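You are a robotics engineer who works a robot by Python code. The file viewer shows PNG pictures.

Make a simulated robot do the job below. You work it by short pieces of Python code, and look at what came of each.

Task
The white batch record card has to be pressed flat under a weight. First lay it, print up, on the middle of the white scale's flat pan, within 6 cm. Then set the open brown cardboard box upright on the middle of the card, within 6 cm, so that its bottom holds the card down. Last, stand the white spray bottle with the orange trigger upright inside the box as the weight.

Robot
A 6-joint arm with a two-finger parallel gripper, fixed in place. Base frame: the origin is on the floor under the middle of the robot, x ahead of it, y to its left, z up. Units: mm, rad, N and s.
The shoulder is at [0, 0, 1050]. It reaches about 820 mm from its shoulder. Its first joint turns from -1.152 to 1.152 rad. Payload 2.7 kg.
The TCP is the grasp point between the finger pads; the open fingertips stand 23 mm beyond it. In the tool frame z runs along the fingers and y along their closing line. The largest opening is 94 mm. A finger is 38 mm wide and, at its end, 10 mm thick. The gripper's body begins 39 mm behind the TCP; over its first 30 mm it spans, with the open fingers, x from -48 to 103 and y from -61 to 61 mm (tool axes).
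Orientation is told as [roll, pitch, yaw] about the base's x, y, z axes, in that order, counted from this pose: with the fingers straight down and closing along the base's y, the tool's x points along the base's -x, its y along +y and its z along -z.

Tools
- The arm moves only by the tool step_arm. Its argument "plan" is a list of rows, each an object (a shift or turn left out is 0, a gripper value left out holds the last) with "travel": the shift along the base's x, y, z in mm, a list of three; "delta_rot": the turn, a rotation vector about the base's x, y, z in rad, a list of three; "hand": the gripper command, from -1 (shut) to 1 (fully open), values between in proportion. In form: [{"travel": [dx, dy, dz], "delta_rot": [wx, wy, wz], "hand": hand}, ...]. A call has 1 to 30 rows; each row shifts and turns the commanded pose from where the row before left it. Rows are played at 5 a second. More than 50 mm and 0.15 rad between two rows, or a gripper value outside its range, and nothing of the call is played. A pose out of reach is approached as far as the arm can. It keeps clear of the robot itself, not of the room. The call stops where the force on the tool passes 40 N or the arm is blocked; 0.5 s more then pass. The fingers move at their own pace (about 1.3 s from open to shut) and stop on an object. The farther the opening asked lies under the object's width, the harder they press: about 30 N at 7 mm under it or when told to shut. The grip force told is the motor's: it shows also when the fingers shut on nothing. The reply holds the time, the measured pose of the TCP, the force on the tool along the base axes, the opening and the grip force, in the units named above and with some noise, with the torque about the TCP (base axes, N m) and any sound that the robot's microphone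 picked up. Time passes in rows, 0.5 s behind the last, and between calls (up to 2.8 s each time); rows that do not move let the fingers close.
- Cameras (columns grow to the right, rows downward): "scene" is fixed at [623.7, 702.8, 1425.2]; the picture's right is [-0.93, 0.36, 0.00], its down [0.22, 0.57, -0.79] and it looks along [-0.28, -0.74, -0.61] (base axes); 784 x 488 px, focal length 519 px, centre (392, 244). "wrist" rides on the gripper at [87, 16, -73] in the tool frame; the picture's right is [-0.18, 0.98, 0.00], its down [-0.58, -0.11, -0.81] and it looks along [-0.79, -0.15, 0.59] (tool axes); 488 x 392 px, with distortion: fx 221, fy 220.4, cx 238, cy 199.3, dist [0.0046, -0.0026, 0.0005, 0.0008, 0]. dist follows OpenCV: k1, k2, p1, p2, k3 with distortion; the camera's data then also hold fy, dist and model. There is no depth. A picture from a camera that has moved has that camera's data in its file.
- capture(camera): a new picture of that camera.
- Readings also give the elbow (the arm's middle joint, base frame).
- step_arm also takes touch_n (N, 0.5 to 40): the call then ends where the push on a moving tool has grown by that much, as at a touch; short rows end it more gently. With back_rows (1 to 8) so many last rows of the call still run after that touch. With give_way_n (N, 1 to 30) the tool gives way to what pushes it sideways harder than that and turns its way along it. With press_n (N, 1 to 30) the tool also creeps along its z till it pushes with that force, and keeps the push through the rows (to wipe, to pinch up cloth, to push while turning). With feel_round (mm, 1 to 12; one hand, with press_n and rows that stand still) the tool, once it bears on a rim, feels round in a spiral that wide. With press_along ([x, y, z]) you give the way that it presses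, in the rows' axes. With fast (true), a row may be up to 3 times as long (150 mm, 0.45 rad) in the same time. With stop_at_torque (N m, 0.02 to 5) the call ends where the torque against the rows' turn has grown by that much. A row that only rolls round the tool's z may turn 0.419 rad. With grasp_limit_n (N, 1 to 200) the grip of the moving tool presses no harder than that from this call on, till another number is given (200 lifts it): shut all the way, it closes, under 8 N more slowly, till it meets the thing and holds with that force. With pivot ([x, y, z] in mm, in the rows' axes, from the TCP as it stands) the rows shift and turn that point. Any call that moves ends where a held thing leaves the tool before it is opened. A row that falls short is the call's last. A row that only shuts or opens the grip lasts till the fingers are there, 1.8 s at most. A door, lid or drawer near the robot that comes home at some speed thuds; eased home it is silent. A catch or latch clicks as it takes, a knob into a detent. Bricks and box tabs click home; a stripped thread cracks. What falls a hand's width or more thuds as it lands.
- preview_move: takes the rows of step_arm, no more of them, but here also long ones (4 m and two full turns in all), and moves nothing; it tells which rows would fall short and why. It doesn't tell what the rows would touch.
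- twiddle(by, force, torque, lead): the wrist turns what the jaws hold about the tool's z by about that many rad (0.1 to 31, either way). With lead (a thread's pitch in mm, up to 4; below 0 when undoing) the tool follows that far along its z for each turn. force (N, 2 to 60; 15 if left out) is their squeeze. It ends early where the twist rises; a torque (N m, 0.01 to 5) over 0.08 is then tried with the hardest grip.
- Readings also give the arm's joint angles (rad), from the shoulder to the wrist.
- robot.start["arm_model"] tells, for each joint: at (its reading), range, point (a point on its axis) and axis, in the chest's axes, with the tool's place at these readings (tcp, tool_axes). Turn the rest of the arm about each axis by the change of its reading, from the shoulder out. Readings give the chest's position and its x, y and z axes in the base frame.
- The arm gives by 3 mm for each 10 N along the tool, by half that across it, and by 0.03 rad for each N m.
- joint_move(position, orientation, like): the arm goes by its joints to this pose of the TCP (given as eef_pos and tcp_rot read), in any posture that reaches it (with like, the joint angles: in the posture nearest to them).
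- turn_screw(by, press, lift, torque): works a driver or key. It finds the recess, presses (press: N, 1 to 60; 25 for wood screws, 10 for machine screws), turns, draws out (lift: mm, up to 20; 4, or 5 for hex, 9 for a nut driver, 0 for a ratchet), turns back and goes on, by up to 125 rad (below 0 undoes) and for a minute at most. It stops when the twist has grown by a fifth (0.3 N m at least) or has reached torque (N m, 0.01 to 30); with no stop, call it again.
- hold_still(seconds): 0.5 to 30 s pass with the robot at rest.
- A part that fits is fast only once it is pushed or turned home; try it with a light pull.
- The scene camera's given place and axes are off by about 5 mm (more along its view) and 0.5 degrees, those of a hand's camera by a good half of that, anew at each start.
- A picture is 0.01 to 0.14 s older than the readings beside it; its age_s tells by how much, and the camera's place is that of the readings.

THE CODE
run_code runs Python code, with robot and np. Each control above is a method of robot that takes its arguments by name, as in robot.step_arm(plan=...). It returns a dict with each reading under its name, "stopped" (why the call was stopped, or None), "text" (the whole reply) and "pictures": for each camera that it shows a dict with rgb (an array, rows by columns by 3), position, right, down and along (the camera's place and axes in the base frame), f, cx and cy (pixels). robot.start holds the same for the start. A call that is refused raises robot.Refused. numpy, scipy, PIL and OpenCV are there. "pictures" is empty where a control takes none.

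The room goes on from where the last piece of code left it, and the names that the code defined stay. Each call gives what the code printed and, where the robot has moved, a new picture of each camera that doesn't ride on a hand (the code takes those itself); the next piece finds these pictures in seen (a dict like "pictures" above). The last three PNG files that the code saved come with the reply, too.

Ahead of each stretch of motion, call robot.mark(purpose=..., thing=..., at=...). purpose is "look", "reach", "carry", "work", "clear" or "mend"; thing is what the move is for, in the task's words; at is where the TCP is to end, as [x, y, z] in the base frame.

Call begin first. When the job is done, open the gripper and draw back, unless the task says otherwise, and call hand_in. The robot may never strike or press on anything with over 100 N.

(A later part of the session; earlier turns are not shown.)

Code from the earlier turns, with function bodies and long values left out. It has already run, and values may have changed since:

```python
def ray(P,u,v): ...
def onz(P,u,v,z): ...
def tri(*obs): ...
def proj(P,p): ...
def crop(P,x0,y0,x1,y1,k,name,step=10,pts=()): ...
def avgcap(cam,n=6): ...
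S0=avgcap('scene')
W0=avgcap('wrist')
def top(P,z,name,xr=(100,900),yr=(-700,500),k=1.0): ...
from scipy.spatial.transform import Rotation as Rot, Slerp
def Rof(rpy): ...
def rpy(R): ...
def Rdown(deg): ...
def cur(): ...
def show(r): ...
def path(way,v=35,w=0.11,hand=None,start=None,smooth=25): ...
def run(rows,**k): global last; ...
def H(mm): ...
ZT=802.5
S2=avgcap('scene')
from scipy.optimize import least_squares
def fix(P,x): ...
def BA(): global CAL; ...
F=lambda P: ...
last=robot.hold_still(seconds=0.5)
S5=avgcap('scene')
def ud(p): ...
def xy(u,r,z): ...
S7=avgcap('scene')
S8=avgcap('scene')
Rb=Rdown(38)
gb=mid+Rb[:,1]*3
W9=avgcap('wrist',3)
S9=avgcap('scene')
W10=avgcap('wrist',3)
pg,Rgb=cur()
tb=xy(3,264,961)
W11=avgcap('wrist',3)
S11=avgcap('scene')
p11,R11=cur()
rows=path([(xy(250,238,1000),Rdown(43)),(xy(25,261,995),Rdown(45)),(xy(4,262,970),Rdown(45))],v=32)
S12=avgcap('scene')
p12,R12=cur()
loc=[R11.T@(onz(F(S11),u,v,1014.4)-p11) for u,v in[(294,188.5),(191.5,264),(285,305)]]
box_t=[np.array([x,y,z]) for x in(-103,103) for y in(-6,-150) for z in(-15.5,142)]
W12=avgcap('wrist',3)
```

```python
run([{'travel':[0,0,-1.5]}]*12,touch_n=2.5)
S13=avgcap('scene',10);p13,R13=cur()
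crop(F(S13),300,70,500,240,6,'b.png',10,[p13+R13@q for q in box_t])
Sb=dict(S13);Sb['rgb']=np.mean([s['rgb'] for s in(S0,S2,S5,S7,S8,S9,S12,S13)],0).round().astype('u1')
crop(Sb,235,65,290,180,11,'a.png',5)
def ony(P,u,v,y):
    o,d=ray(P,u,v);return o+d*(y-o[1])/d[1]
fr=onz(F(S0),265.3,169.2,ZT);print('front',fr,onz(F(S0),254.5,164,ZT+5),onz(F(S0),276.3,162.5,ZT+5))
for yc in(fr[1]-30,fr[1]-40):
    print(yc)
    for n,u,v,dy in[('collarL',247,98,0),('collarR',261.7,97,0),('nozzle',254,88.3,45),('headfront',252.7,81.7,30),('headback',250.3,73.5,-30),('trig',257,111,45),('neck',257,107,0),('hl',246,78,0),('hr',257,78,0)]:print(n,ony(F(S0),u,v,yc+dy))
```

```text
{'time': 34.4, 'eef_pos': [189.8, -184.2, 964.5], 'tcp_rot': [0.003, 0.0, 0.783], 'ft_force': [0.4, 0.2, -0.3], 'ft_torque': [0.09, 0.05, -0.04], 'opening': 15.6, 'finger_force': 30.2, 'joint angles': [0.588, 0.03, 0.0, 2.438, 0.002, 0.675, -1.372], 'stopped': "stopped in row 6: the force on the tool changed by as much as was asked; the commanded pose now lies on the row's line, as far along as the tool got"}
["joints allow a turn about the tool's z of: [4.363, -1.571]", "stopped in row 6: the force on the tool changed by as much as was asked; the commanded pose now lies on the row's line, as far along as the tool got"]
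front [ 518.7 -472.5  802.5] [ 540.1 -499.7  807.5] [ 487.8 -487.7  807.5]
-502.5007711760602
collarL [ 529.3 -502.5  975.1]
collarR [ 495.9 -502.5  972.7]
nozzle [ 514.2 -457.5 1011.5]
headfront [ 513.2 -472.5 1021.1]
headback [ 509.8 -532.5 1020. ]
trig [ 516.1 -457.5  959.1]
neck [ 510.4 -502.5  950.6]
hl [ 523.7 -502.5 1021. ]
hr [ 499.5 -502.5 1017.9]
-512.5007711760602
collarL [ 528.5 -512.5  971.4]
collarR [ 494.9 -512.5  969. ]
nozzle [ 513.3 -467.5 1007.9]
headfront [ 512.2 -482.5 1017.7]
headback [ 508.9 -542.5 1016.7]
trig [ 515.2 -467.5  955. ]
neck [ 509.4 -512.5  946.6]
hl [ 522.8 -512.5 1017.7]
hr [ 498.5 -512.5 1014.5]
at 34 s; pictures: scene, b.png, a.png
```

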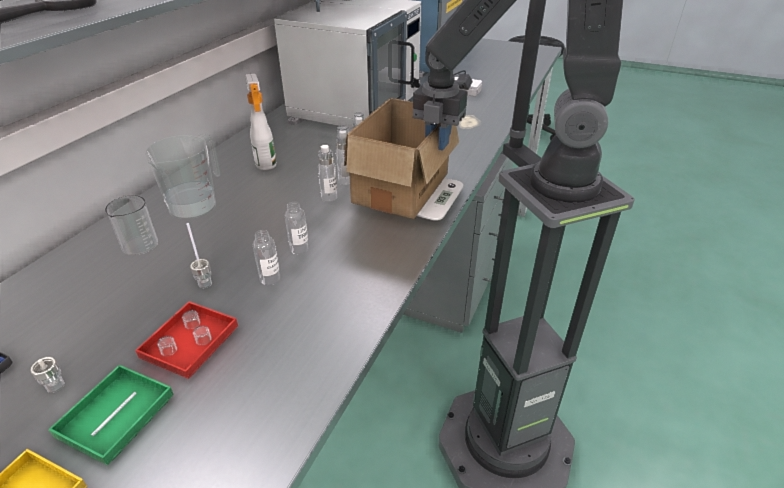

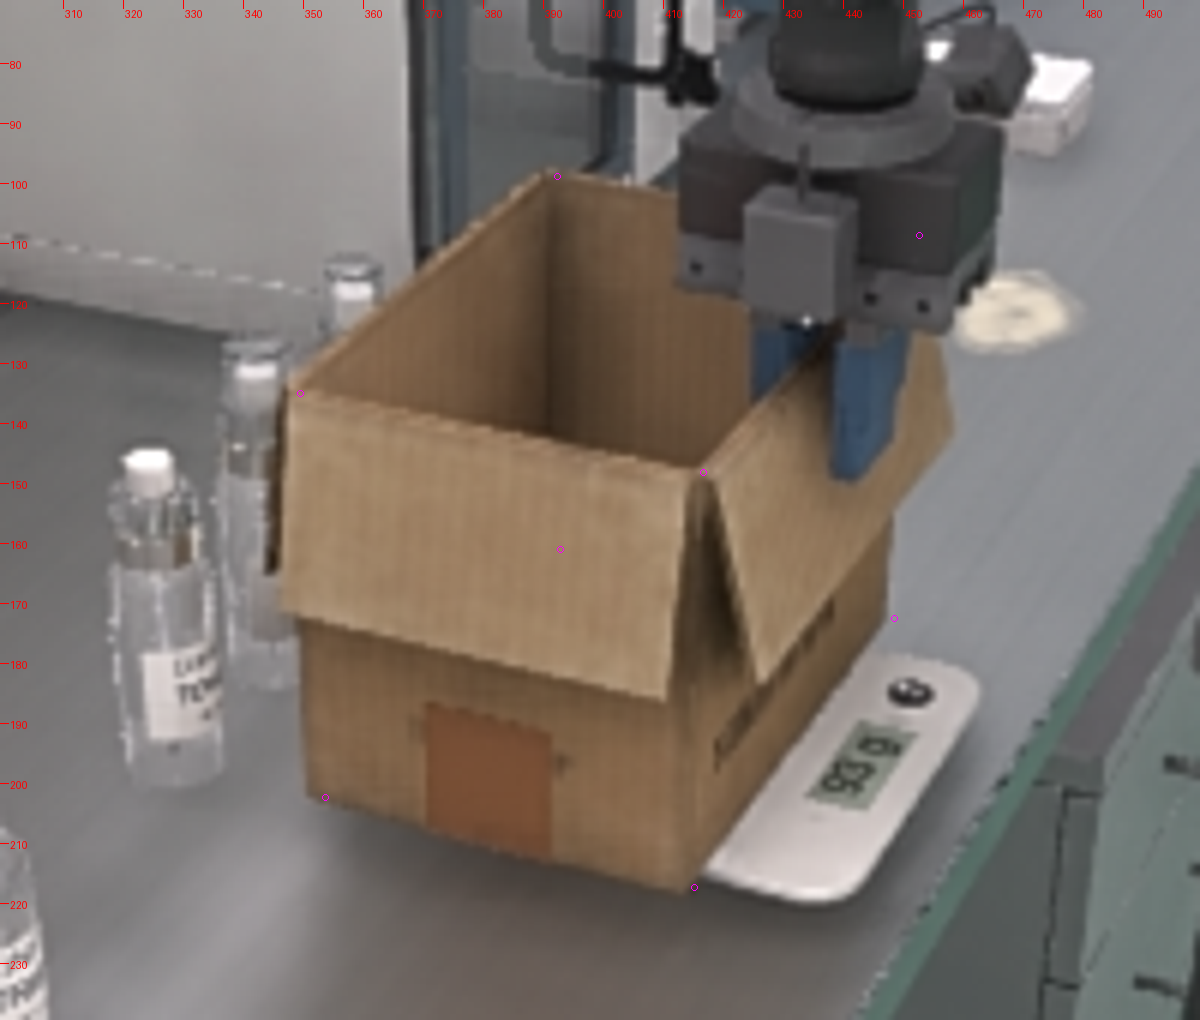

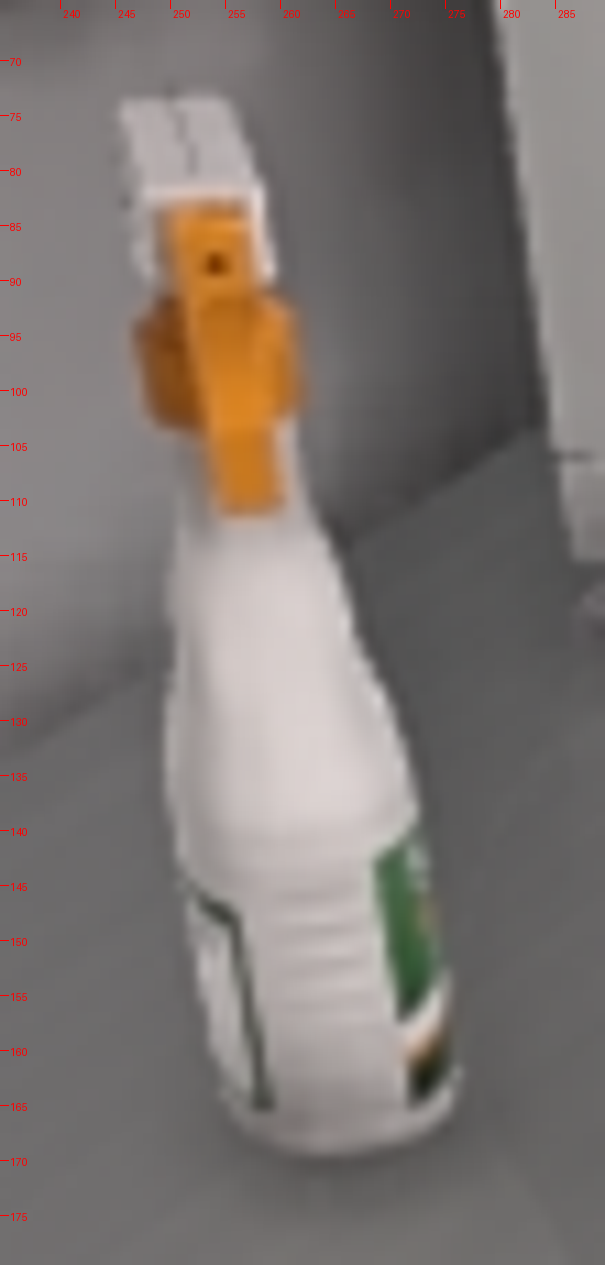

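```python
crop(Sb,0,0,320,200,4,'a.png',20)
def onr(P,u,v,r):
    o,d=ray(P,u,v);o=ud(o);d=ud(d);return o+d*(r-o[1])/d[1]
print('wall',ud(onz(F(S0),282,104,ZT)),ud(onz(F(S0),0,282,ZT)))
for r in(550,600,650,700,750): print(r,onr(F(S0),0,64,r),onr(F(S0),255,0,r),onr(F(S0),0,51,r))
print('oven',ud(onz(F(S0),292,122,ZT)),ud(onz(F(S0),368,137,ZT)))
print('jug',onz(F(S0),191,203,ZT),ud(onz(F(S0),191,203,ZT)))
j=onz(F(S0),191,203,ZT)
for u,v in[(147,150),(207,143),(219,170)]:print(ony(F(S0),u,v,j[1]))
print('small tops',onr(F(S0),341.5,127,496),onr(F(S0),324,146,496))
AM=robot.start['arm_model']
def fk(q):
    T=np.eye(3);t=np.zeros(3);pts=[]
    for i in range(7):
        a=np.array(AM['axis'][i]);p=np.array(AM['point'][i]);pts.append(T@p+t+[0,0,1050])
        Ri=Rot.from_rotvec(a*(q[i]-AM['at'][i])).as_matrix()
        t=t+T@(p-Ri@p);T=T@Ri
    return T@np.array(AM['tcp'])+t+[0,0,1050],T@np.array(AM['tool_axes']).T,pts
def ik(p,R,q0):
    def f(x):
        a,B,_=fk(np.insert(x,2,0));return np.r_[a-p,200*Rot.from_matrix(B@R.T).as_rotvec()]
    s=least_squares(f,np.delete(q0,2));return np.insert(s.x,2,0),s.cost
def Rt(phi,th):
    phi,th=np.radians([phi,th]);h=np.array([np.cos(phi),np.sin(phi),0]);up=np.array([0,0,1.])
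    z=h*np.sin(th)-up*np.cos(th);x=h*np.cos(th)+up*np.sin(th);return np.array([x,np.cross(z,x),z]).T
def sim(q=None):
    q=np.array(last['joint angles']) if q is None else q
    for p,Q in zip(path.pp,path.qq):
        q,c=ik(p,Q.as_matrix(),q);print(p,[round(v,2) for v in q.tolist()],round(c,2))
    return q
RB=Rt(-90,52);gB=np.array([512,-494,1012.])
rows=path([(p13+[0,0,65],None),([330,-260,1085],Rt(-110,25)),(gB-RB[:,2]*110,RB),(gB,RB),(gB+[-10,10,50],RB),(xy(25,590,1215),RB),(xy(15,345,1220),Rt(-105,52)),(xy(15,335,1033),Rt(-105,52))],v=45,w=.14)
sim();
```

```text
wall [-335.4  899.2  802.5] [581.2 896.8 802.5]
550 [ 604.8  550.  1250.1] [ 164.5  550.  1227.2] [ 599.1  550.  1261.9]
600 [ 577.4  600.  1235.6] [ 100.7  600.  1210.8] [ 571.2  600.  1248.4]
650 [ 549.9  650.  1221. ] [  37.   650.  1194.4] [ 543.3  650.  1234.9]
700 [ 522.5  700.  1206.5] [ -26.8  700.  1178. ] [ 515.4  700.  1221.3]
750 [ 495.1  750.  1192. ] [ -90.6  750.  1161.6] [ 487.5  750.  1207.8]
oven [-233.   795.8  802.5] [-232.1  548.9  802.5]
jug [ 700.6 -376.9  802.5] [228.9 761.9 802.5]
[ 754.6 -376.9  943.2]
[ 637.1 -376.9  937.9]
[ 625.9 -376.9  871. ]
small tops [ -2.8 496.  936.6] [ 76.2 496.  925.8]
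[ 189.8 -184.2  964.5] [0.59, 0.03, 0.0, 2.43, 0.0, 0.68, -1.37] 0.0
[ 189.8 -184.2  982.1] [0.59, -0.02, 0.0, 2.41, 0.0, 0.75, -1.37] 0.0
[ 189.8 -184.2 1014.4] [0.59, -0.09, 0.0, 2.37, 0.0, 0.87, -1.37] 0.0
[ 193.3 -185.9 1040.4] [0.55, -0.14, 0.0, 2.33, -0.06, 0.96, -1.35] 0.0
[ 216.2 -197.4 1058.5] [0.49, -0.1, 0.0, 2.25, -0.18, 1.01, -1.32] 0.0
[ 252.6 -216.2 1072.7] [0.44, -0.01, 0.0, 2.12, -0.29, 1.05, -1.32] 0.0
[ 293.9 -238.5 1081.9] [0.41, 0.11, 0.0, 1.99, -0.39, 1.07, -1.34] 0.0
[ 331.1 -260.7 1085. ] [0.39, 0.23, 0.0, 1.87, -0.5, 1.08, -1.37] 0.0
[ 369.8 -283.4 1084.8] [0.38, 0.34, 0.0, 1.75, -0.61, 1.07, -1.36] 0.0
[ 414.8 -309.3 1084.3] [0.38, 0.47, 0.0, 1.59, -0.7, 1.07, -1.38] 0.0
[ 458.5 -337.6 1083.4] [0.38, 0.61, 0.0, 1.4, -0.79, 1.07, -1.42] 0.0
[ 493.1 -367.6 1082.1] [0.4, 0.74, 0.0, 1.23, -0.88, 1.06, -1.47] 0.0
[ 511.  -398.6 1080.3] [0.43, 0.83, 0.0, 1.13, -0.98, 1.01, -1.51] 0.0
[ 512.  -436.3 1065.2] [0.49, 0.91, 0.0, 1.03, -1.01, 0.97, -1.55] 0.0
[ 512.  -479.4 1027.1] [0.55, 1.06, 0.0, 0.88, -1.0, 0.92, -1.59] 0.0
[ 511.4 -493.4 1015.5] [0.57, 1.11, 0.0, 0.81, -0.99, 0.92, -1.62] 0.0
[ 501.5 -483.4 1064. ] [0.56, 1.0, 0.0, 0.88, -0.96, 0.95, -1.67] 0.0
[ 489.6 -469.1 1108.7] [0.55, 0.88, 0.0, 0.95, -0.94, 0.98, -1.7] 0.0
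[ 475.1 -450.  1155.4] [0.53, 0.77, 0.0, 1.01, -0.92, 1.03, -1.74] 0.0
[ 458.2 -427.8 1193.9] [0.51, 0.65, 0.0, 1.09, -0.9, 1.07, -1.76] 0.0
[ 438.9 -404.1 1214.1] [0.49, 0.53, 0.0, 1.22, -0.91, 1.08, -1.74] 0.0
[ 412.6 -376.4 1216.4] [0.46, 0.41, 0.0, 1.39, -0.94, 1.09, -1.64] 0.0
[ 374.1 -340.  1217.7] [0.43, 0.26, 0.0, 1.61, -0.97, 1.12, -1.53] 0.0
[ 331.2 -301.1 1218.8] [0.37, 0.1, 0.0, 1.8, -0.97, 1.18, -1.44] 0.0
[ 291.7 -266.1 1219.5] [0.32, -0.03, 0.0, 1.95, -0.96, 1.25, -1.37] 0.0
[ 263.5 -241.3 1219.9] [0.26, -0.12, 0.0, 2.04, -0.95, 1.33, -1.32] 0.0
[ 253.8 -232.6 1219. ] [0.24, -0.15, 0.0, 2.06, -0.93, 1.37, -1.28] 0.0
[ 251.2 -230.  1197.6] [0.24, -0.15, 0.0, 2.13, -0.94, 1.34, -1.22] 0.0
[ 249.2 -228.  1153.9] [0.24, -0.11, 0.0, 2.24, -0.98, 1.26, -1.1] 0.0
[ 247.9 -226.7 1096.3] [0.24, -0.04, 0.0, 2.36, -1.05, 1.15, -0.92] 0.0
[ 247.5 -226.3 1054.3] [0.25, 0.05, 0.0, 2.43, -1.12, 1.07, -0.78] 0.0
[ 247.5 -226.3 1033. ] [0.26, 0.1, 0.0, 2.46, -1.16, 1.03, -0.7] 0.0
at 34 s; pictures: a.png
```

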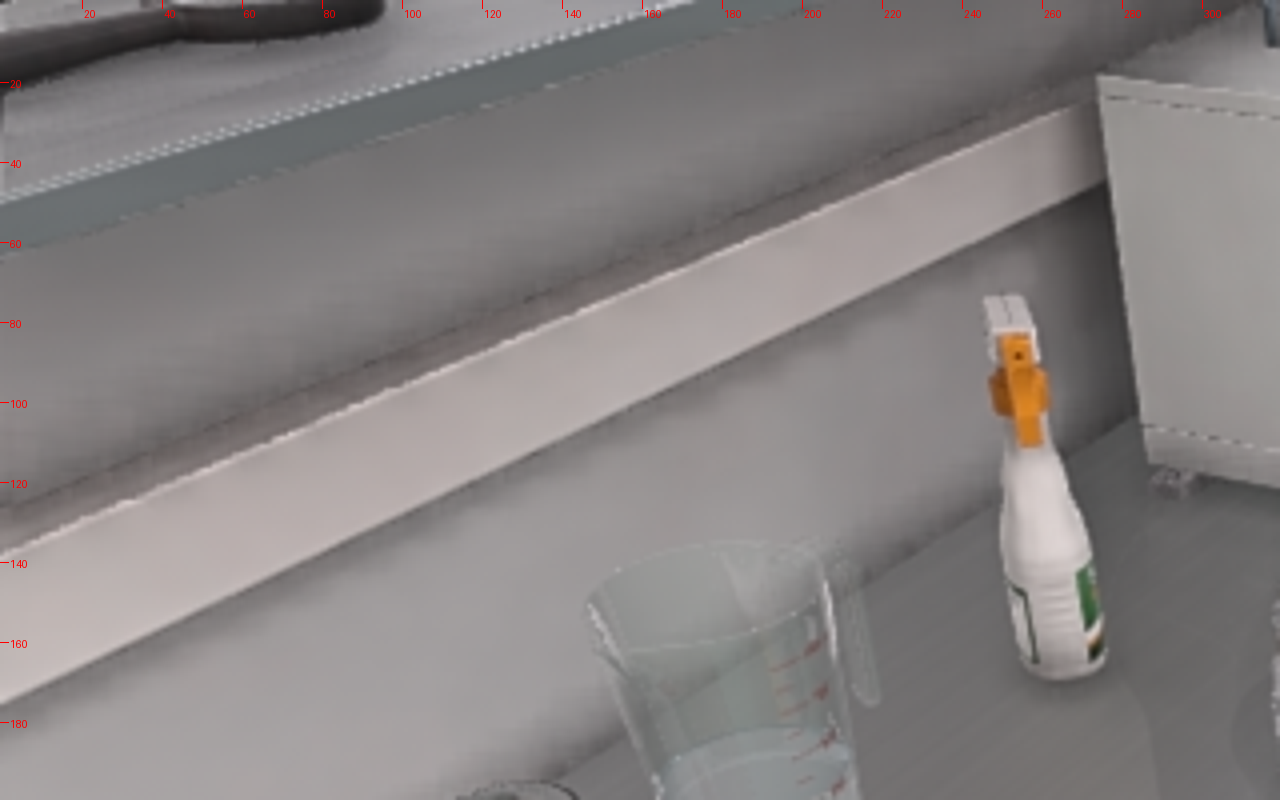

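```python
crop(W0,0,240,100,392,7,'a.png')
crop(Sb,0,0,120,80,11,'b.png')
for u,v in[(0,391),(27,391),(0,380)]: print([onr(F(W0),u,v,r) for r in(600,650,700)])
for u in(2,40,80,120,160):
    col=Sb['rgb'][:75,u].astype(int);print(u,[(i,int(c[1]-c[0])) for i,c in enumerate(col) if c[1]-c[0]>1])
```

```text
[array([ 251.9,  600. , 1217.8]), array([ 248. ,  650. , 1221.4]), array([ 244.,  700., 1225.])]
[array([ 282. ,  600. , 1219.3]), array([ 281. ,  650. , 1223.1]), array([ 279.9,  700. , 1226.8])]
[array([ 246.4,  600. , 1205.9]), array([ 241.9,  650. , 1208.3]), array([ 237.4,  700. , 1210.8])]
2 [(49, 3), (50, 3), (51, 4), (52, 4), (53, 3), (54, 4), (55, 4), (56, 5), (57, 5), (58, 5), (59, 5), (60, 5), (61, 4), (62, 2)]
40 [(39, 3), (40, 4), (41, 4), (42, 4), (43, 4), (44, 3), (45, 4), (46, 4), (47, 4), (48, 3), (49, 4), (50, 4), (51, 2)]
80 [(26, 2), (27, 2), (28, 3), (29, 4), (30, 4), (31, 4), (32, 5), (33, 5), (34, 4), (35, 4), (36, 4), (37, 3), (38, 2)]
120 [(16, 3), (17, 4), (18, 4), (19, 4), (20, 4), (21, 3), (22, 4), (23, 4), (24, 4), (25, 3)]
160 [(3, 2), (4, 2), (5, 4), (6, 4), (7, 4), (8, 5), (9, 5), (10, 5), (11, 4), (12, 4), (13, 3)]
at 34 s; pictures: a.png, b.png
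```

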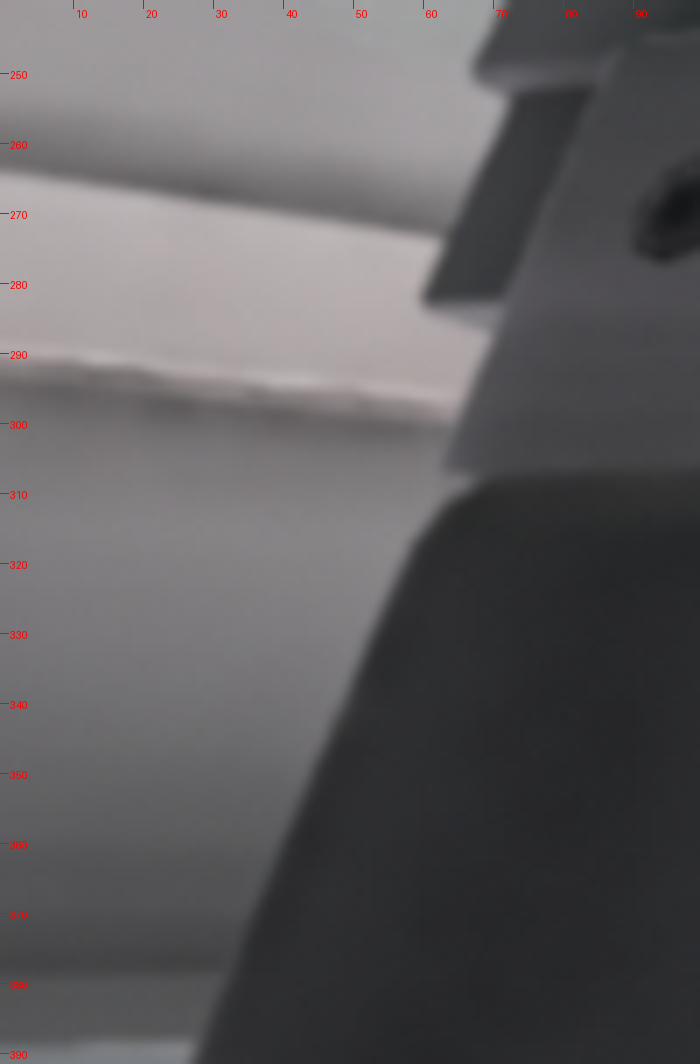

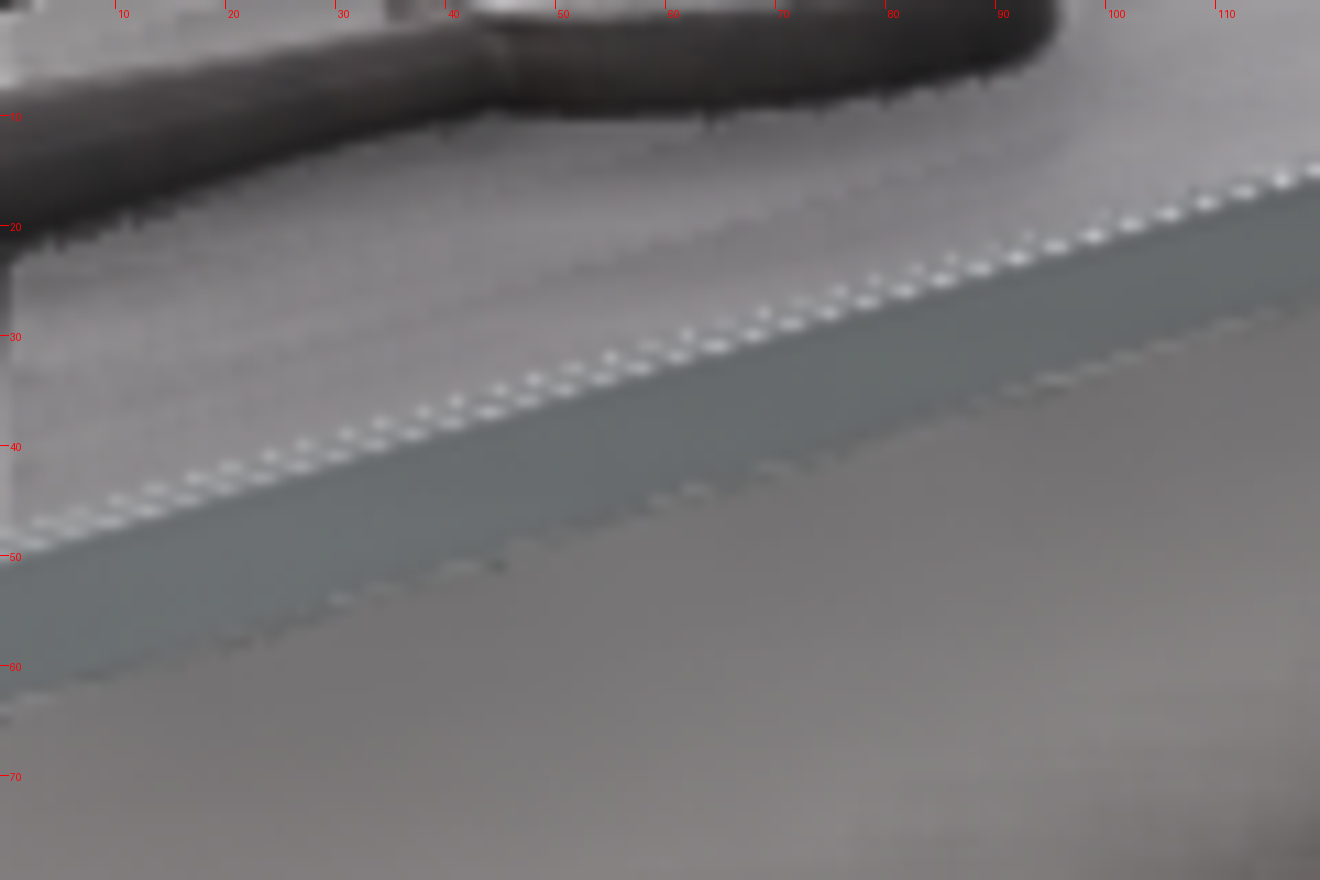

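```python
HP=np.array([[x,y,z] for x in(-48,30) for y in(-61,61) for z in(-39,-100)]+[[x,y,z] for x in(70,105) for y in(-3,35) for z in(-58,-100)]+[[x,y,23] for x in(-19,19) for y in(-45,45)],float)
def shelf_clear():
    q=np.array(last['joint angles']);m=[];lo=[]
    for p,Q in zip(path.pp,path.qq):
        R=Q.as_matrix();q,c=ik(p,R,q);pts=fk(q)[2]
        def dist(a):
            a=ud(a);return np.hypot(max(0,660-a[1]),max(0,1218-a[2]))
        m.append((round(min(dist(p+R@h) for h in HP)),round(dist(pts[5])-50)));lo.append(round(min((p+R@h)[2] for h in HP)))
    print('shelf',m);print('lowest',lo)
p,R=cur()
RB=Rt(-92,54)
way=[(p+[0,0,60],None),([300,-245,1052],Rt(-118,18)),([470,-345,1046],Rt(-96,48)),([514,-412,1038],RB)]
rows=path(way,v=36,w=.11);shelf_clear()
print(len(rows),robot.preview_move(plan=rows)['text'])
print(path.pp[:6])
```

```text
shelf [(368, 353), (362, 351), (352, 347), (345, 345), (322, 328), (286, 296), (248, 261), (219, 234), (195, 213), (172, 193), (151, 172), (128, 153), (101, 135), (79, 118), (56, 96), (43, 83), (40, 77)]
lowest [941, 956, 984, 1005, 1014, 1020, 1024, 1024, 1022, 1021, 1019, 1018, 1017, 1016, 1013, 1010, 1009]
16 every row is in reach
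[[ 189.8 -184.2  964.5]
 [ 189.8 -184.2  979.3]
 [ 189.8 -184.2 1006.7]
 [ 191.  -184.8 1028.2]
 [ 209.  -194.7 1038.8]
 [ 241.1 -212.2 1046.5]]
at 34 s; pictures: scene
```

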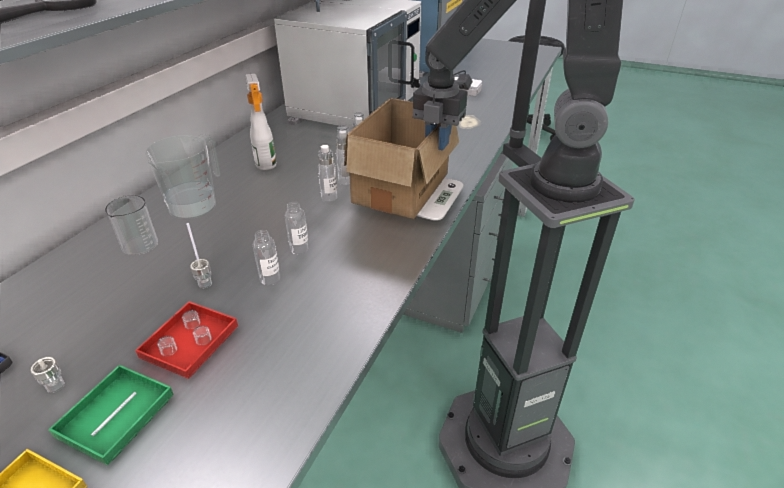

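```python
robot.mark(purpose='clear',thing='open brown cardboard box',at=path.pp[3].round().tolist())
run([{'hand':H(44)},{},{}]+rows[:3])
if not last['stopped']:
    robot.mark(purpose='reach',thing='white spray bottle with the orange trigger',at=[512,-494,1012])
    rows[6]['hand']=H(70)
    run(rows[3:])
W14=avgcap('wrist');S14=avgcap('scene');p14,R14=cur()
crop(W14,0,0,488,260,3,'a.png',20);crop(S14,220,0,500,240,5,'b.png')
```

```text
{'time': 36.4, 'eef_pos': [189.5, -185.3, 1030.7], 'tcp_rot': [-0.002, 0.024, 0.811], 'ft_force': [-0.9, 0.2, 0.0], 'ft_torque': [-0.01, -0.01, -0.01], 'opening': 44.0, 'finger_force': 0.0, 'joint angles': [0.572, -0.129, 0.0, 2.346, -0.03, 0.929, -1.365], 'stopped': None}
["joints allow a turn about the tool's z of: [4.363, -1.571]"]
{'time': 39.4, 'eef_pos': [513.6, -411.6, 1038.4], 'tcp_rot': [-0.003, 0.938, 1.538], 'ft_force': [0.1, -0.3, -0.5], 'ft_torque': [-0.01, 0.01, 0.03], 'opening': 70.0, 'finger_force': 0.0, 'joint angles': [0.447, 0.897, 0.0, 1.164, -1.11, 0.967, -1.363], 'stopped': None}
["joints allow a turn about the tool's z of: [4.363, -1.571]"]
at 39 s; pictures: scene, a.png, b.png
```

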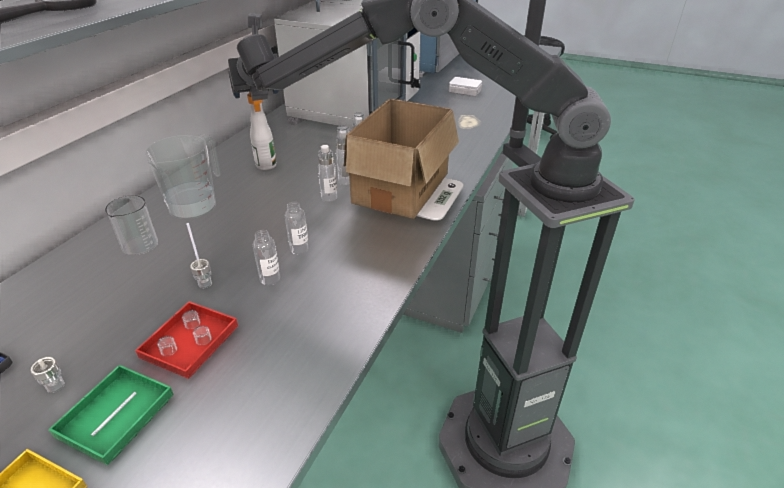

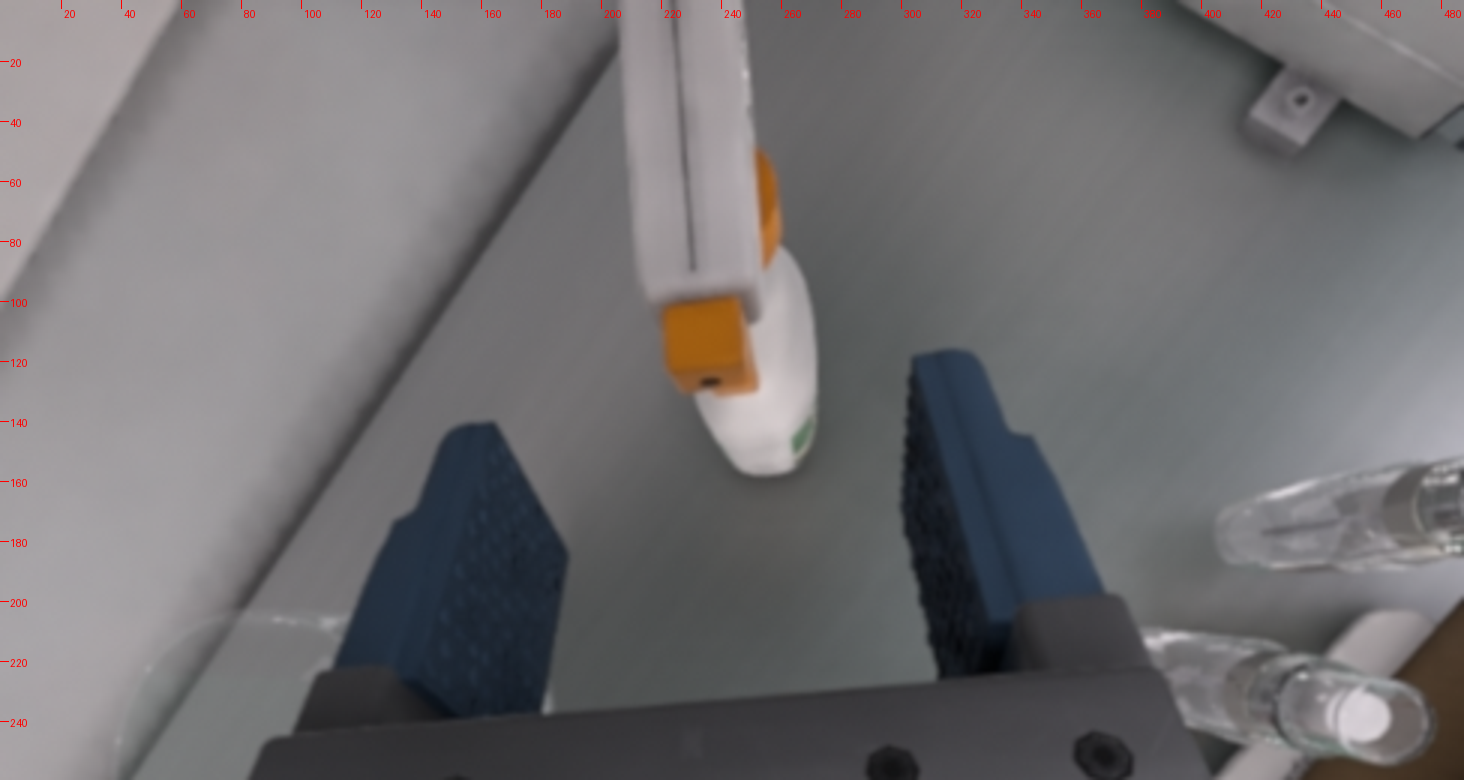

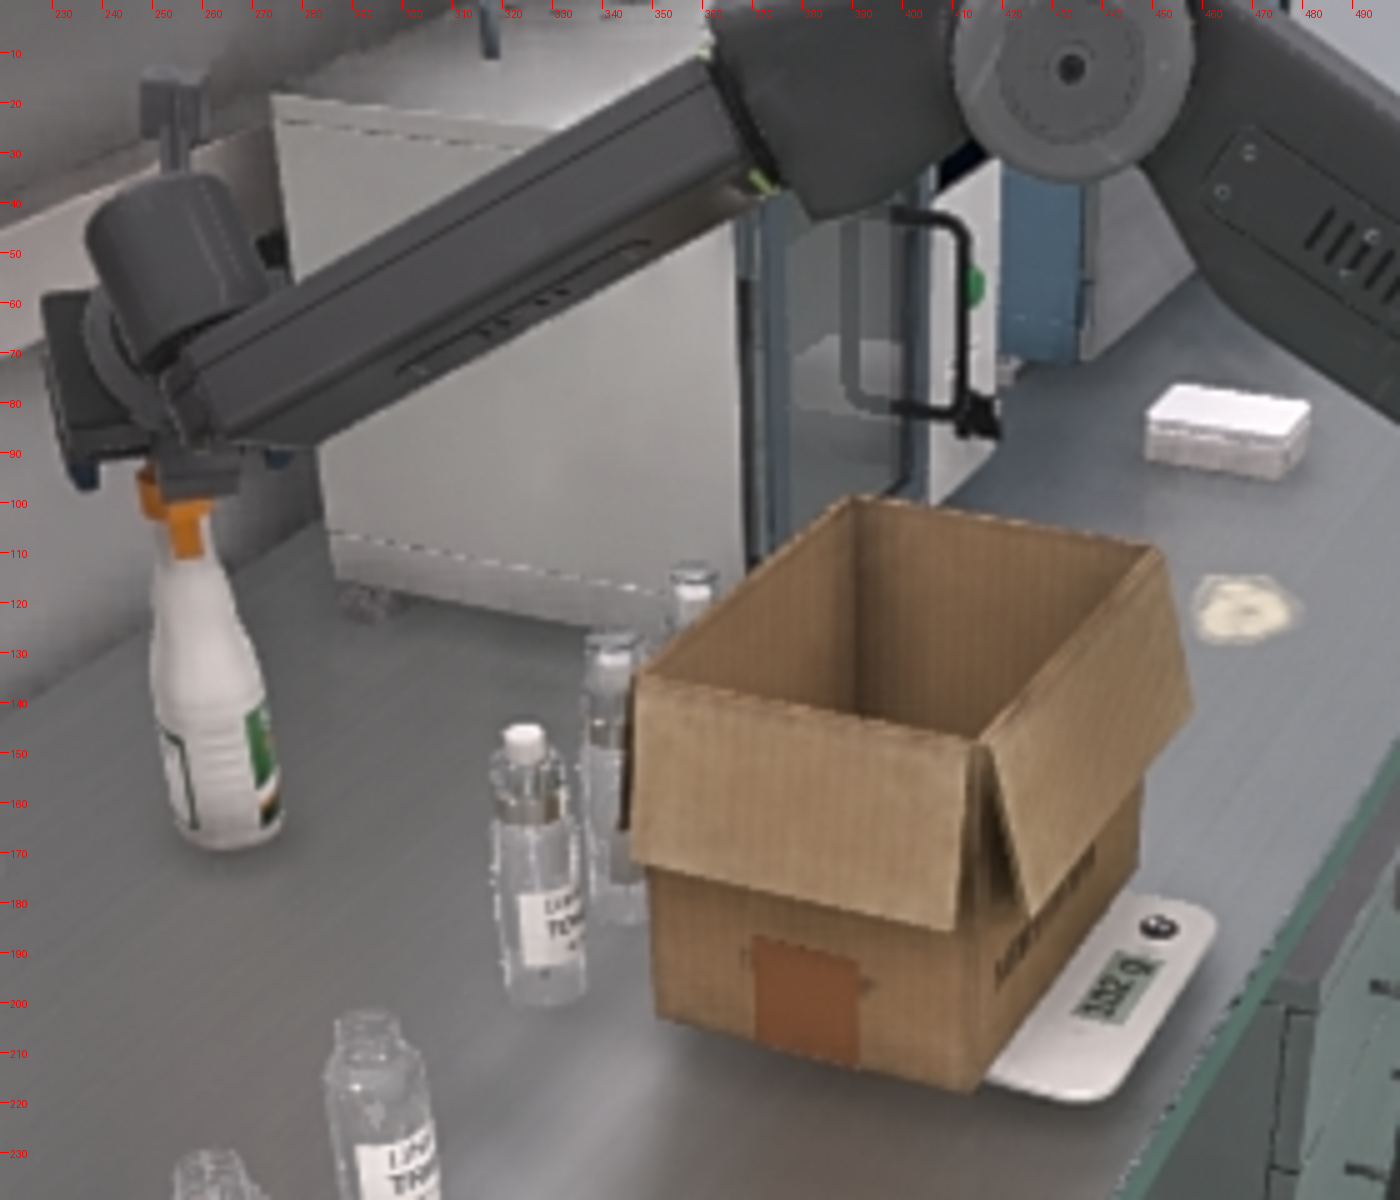

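```python
nz=tri((F(S0),254,88.3),(F(W14),236,126.7));print('nozzle',nz)
hf=tri((F(S0),252.2,80.7),(F(W14),230.5,90));print('head front top',hf)
zt=hf[0][2]
s0,s1=onz(F(W14),224,0,zt),onz(F(W14),230.5,89,zt);print(s0,s1,np.degrees(np.arctan2(*(s0-s1)[1::-1])))
print('edges',[onz(F(W14),u,v,zt-3) for u,v in[(205.5,0),(211,85),(245,0),(251,80)]])
print('back',onz(F(S0),250.3,73.5,zt-1))
print('collar',[onz(F(W14),u,v,z) for u,v,z in[(251,48,982),(257,65,982),(259.5,73,962),(253.5,89,962)]])
print('body',[onz(F(W14),u,v,z) for u,v,z in[(255,158,870),(272,118,870),(260,82,870)]])
print('b1top',tri((F(S0),324,145.7),(F(W14),454,239)))
BX2=[onz(F(S14),u,v,976.5) for u,v in[(450,108.7),(390,98.3),(347.5,133.7),(415,147.5)]];print([ud(b) for b in BX2],ud(np.mean(BX2,0)))
print([ud(onz(F(S14),u,v,819.5)) for u,v in[(447,173),(351,203),(413.5,218)]])
top(F(W14),zt-3,'a.png',(460,570),(-560,-420),6)
```

```text
nozzle (array([ 514.2, -450.6, 1013.8]), [0.7, 0.7])
head front top (array([ 513.4, -468. , 1024.8]), [0.9, 0.9])
[ 509.2 -518.3 1024.8] [ 512.4 -468.3 1024.8] -93.74019888716258
edges [array([ 520.1, -524. , 1021.8]), array([ 523.8, -474.6, 1021.8]), array([ 497.6, -517.8, 1021.8]), array([ 500.4, -472.4, 1021.8])]
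back [ 510.9 -520.9 1023.8]
collar [array([ 497.8, -516.8,  982. ]), array([ 495.1, -503.4,  982. ]), array([ 493.6, -508.1,  962. ]), array([ 500.3, -496. ,  962. ])]
body [array([ 511.1, -454.8,  870. ]), array([ 483.5, -500.4,  870. ]), array([ 492. , -547.4,  870. ])]
b1top (array([ 372.1, -344.2,  919.1]), [27.3, 27.3])
[array([-105. ,  278.3,  976.5]), array([-107.5,  424.1,  976.5]), array([ 97. , 424.6, 976.5]), array([ 99.3, 277.6, 976.5])] [ -4.  351.2 976.5]
[array([-100.6,  274.2,  819.5]), array([107.7, 420.6, 819.5]), array([106.5, 274.5, 819.5])]
at 39 s; pictures: a.png
```

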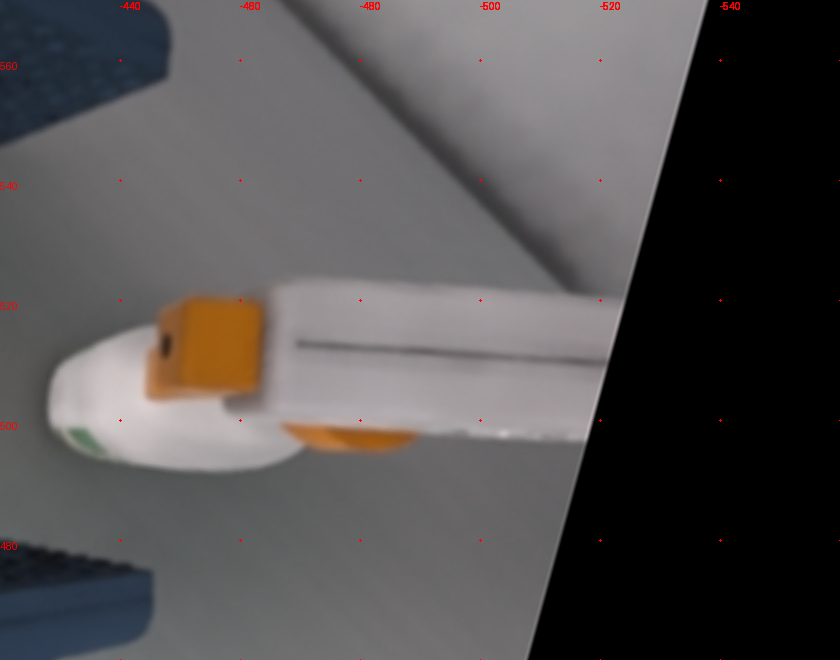

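```python
RB=Rt(-93.7,54);gB=np.array([511.1,-489.5,1018])
rows=path([(gB-RB[:,2]*18,RB),(gB,RB)],v=20);shelf_clear()
print(len(rows),robot.preview_move(plan=rows)['text'])
rows[2]['hand']=H(54)
run(rows)
W15=avgcap('wrist');S15=avgcap('scene');p15,R15=cur()
crop(W15,0,0,488,260,3,'a.png',20);crop(S15,200,0,330,180,6,'b.png')
```

```text
shelf [(39, 78), (38, 74), (37, 68), (39, 61), (42, 56), (46, 53), (52, 56), (56, 58)]
lowest [1009, 1009, 1009, 1007, 1003, 999, 993, 989]
7 every row is in reach
{'time': 41.2, 'eef_pos': [512.0, -488.3, 1017.4], 'tcp_rot': [0.001, 0.943, 1.512], 'ft_force': [-0.3, -0.3, -0.3], 'ft_torque': [0.03, -0.02, -0.01], 'opening': 53.8, 'finger_force': 0.1, 'joint angles': [0.553, 1.127, 0.0, 0.791, -1.037, 0.976, -1.555], 'stopped': None}
["joints allow a turn about the tool's z of: [4.538, -1.396]"]
at 41 s; pictures: scene, a.png, b.png
```

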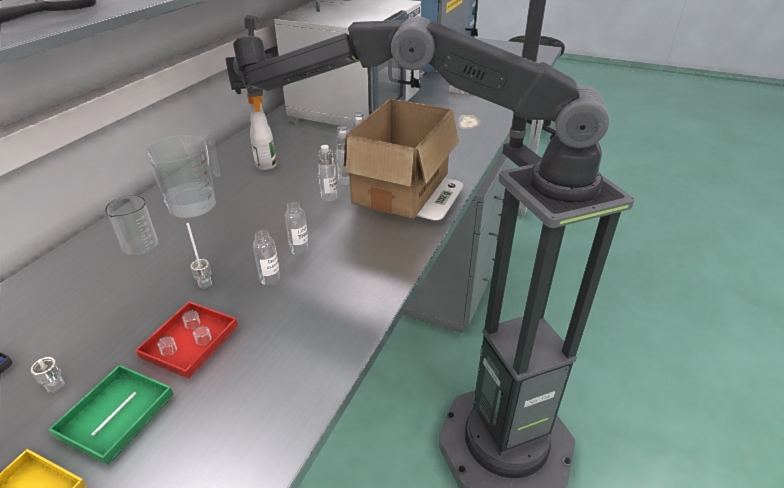

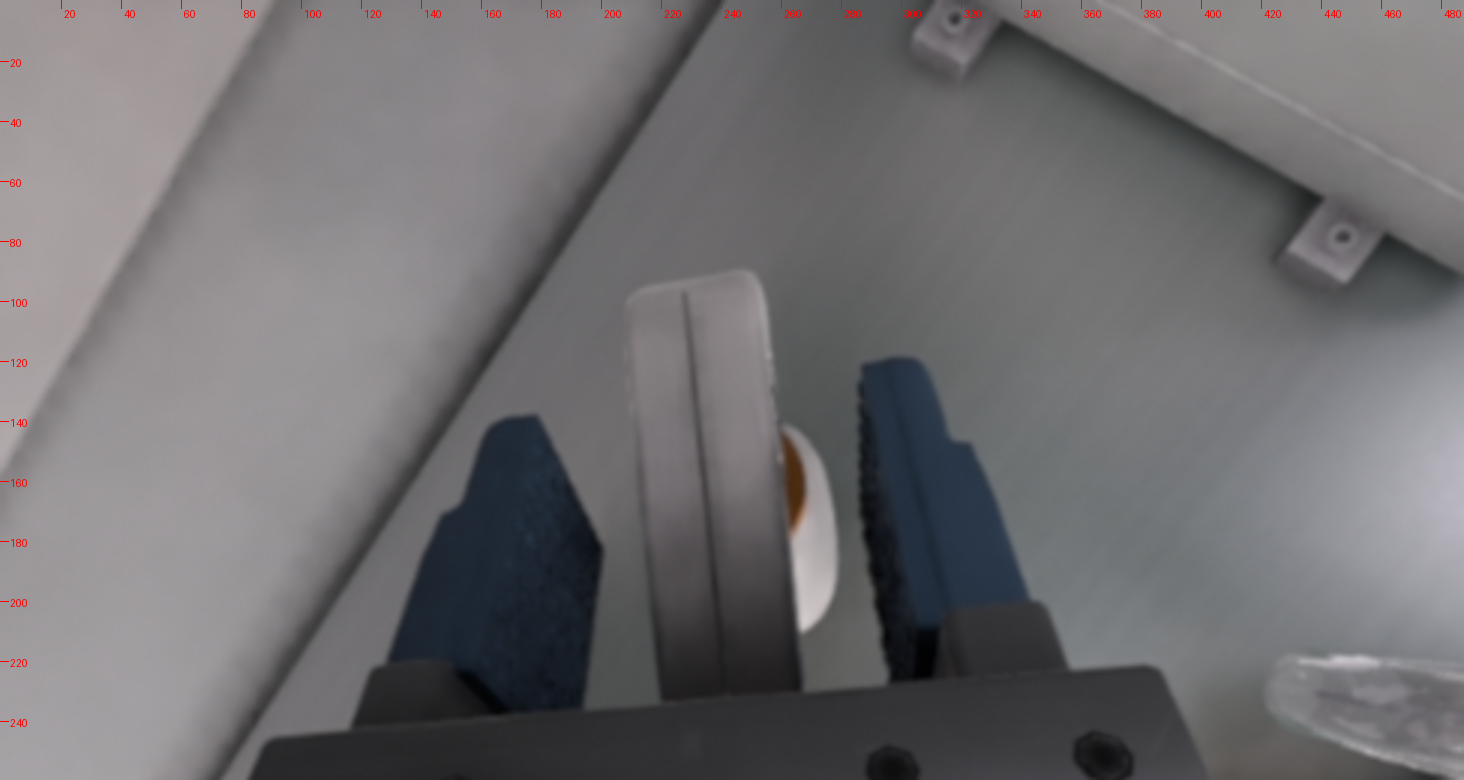

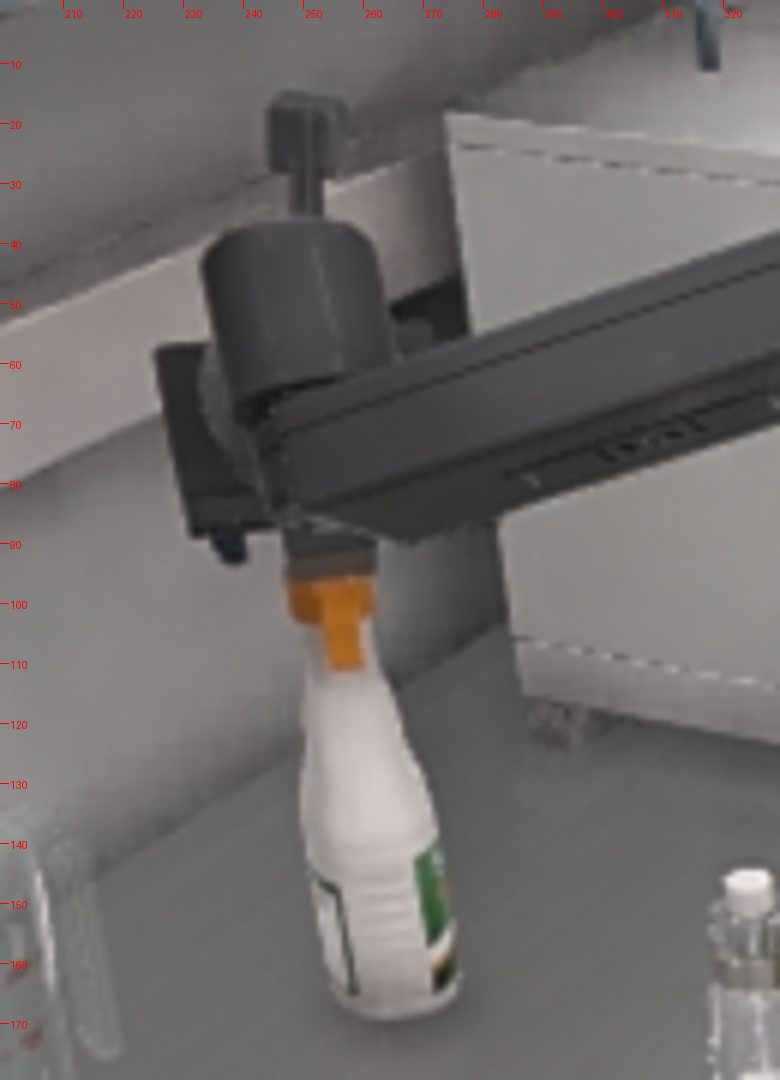

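```python
print([R15.T@(onz(F(W15),u,v,1024.8)-p15) for u,v in[(228,97),(240.5,228)]])
run([{'hand':-1},{}])
pB,RBm=cur();W16=avgcap('wrist',3)
RP=Rt(-112,54);hP=np.array([np.cos(np.radians(-112)),np.sin(np.radians(-112)),0]);tP=xy(3,343,1038)-18.5*hP
if 18<last['opening']<30:
    robot.mark(purpose='carry',thing='white spray bottle with the orange trigger',at=tP.round().tolist())
    rows=path([(pB+[-1,1,14],None),(pB+[-14,14,26],None)],v=10);shelf_clear()
    run(rows+[{},{}])
W17=avgcap('wrist',3);S17=avgcap('scene')
crop(W16,0,0,488,260,3,'c.png',20);crop(W17,0,0,488,260,3,'a.png',20);crop(S17,200,0,330,180,6,'b.png')
```

```text
[array([32. ,  1.4, 31.4]), array([ -5. ,   0.6, -19.5])]
{'time': 42.6, 'eef_pos': [511.9, -488.4, 1017.4], 'tcp_rot': [0.003, 0.943, 1.514], 'ft_force': [0.0, 0.0, -0.3], 'ft_torque': [0.02, 0.02, 0.01], 'opening': 24.0, 'finger_force': 29.7, 'joint angles': [0.553, 1.127, 0.0, 0.792, -1.037, 0.976, -1.555], 'stopped': None}
['mean force: [-0.55, -0.07, 0.15]', "joints allow a turn about the tool's z of: [4.538, -1.396]"]
shelf [(57, 59), (53, 56), (47, 51), (40, 46), (35, 45), (32, 46), (31, 48)]
lowest [988, 992, 998, 1005, 1011, 1013, 1014]
{'time': 44.3, 'eef_pos': [496.8, -475.3, 1044.3], 'tcp_rot': [0.008, 0.944, 1.518], 'ft_force': [0.4, 0.7, -5.1], 'ft_torque': [0.1, -0.03, -0.01], 'opening': 24.0, 'finger_force': 29.5, 'joint angles': [0.548, 0.993, 0.0, 0.969, -1.066, 0.962, -1.506], 'stopped': None}
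['mean force: [-0.36, -0.55, -5.36]', "joints allow a turn about the tool's z of: [4.363, -1.396]"]
at 44 s; pictures: scene, c.png, a.png, b.png
```

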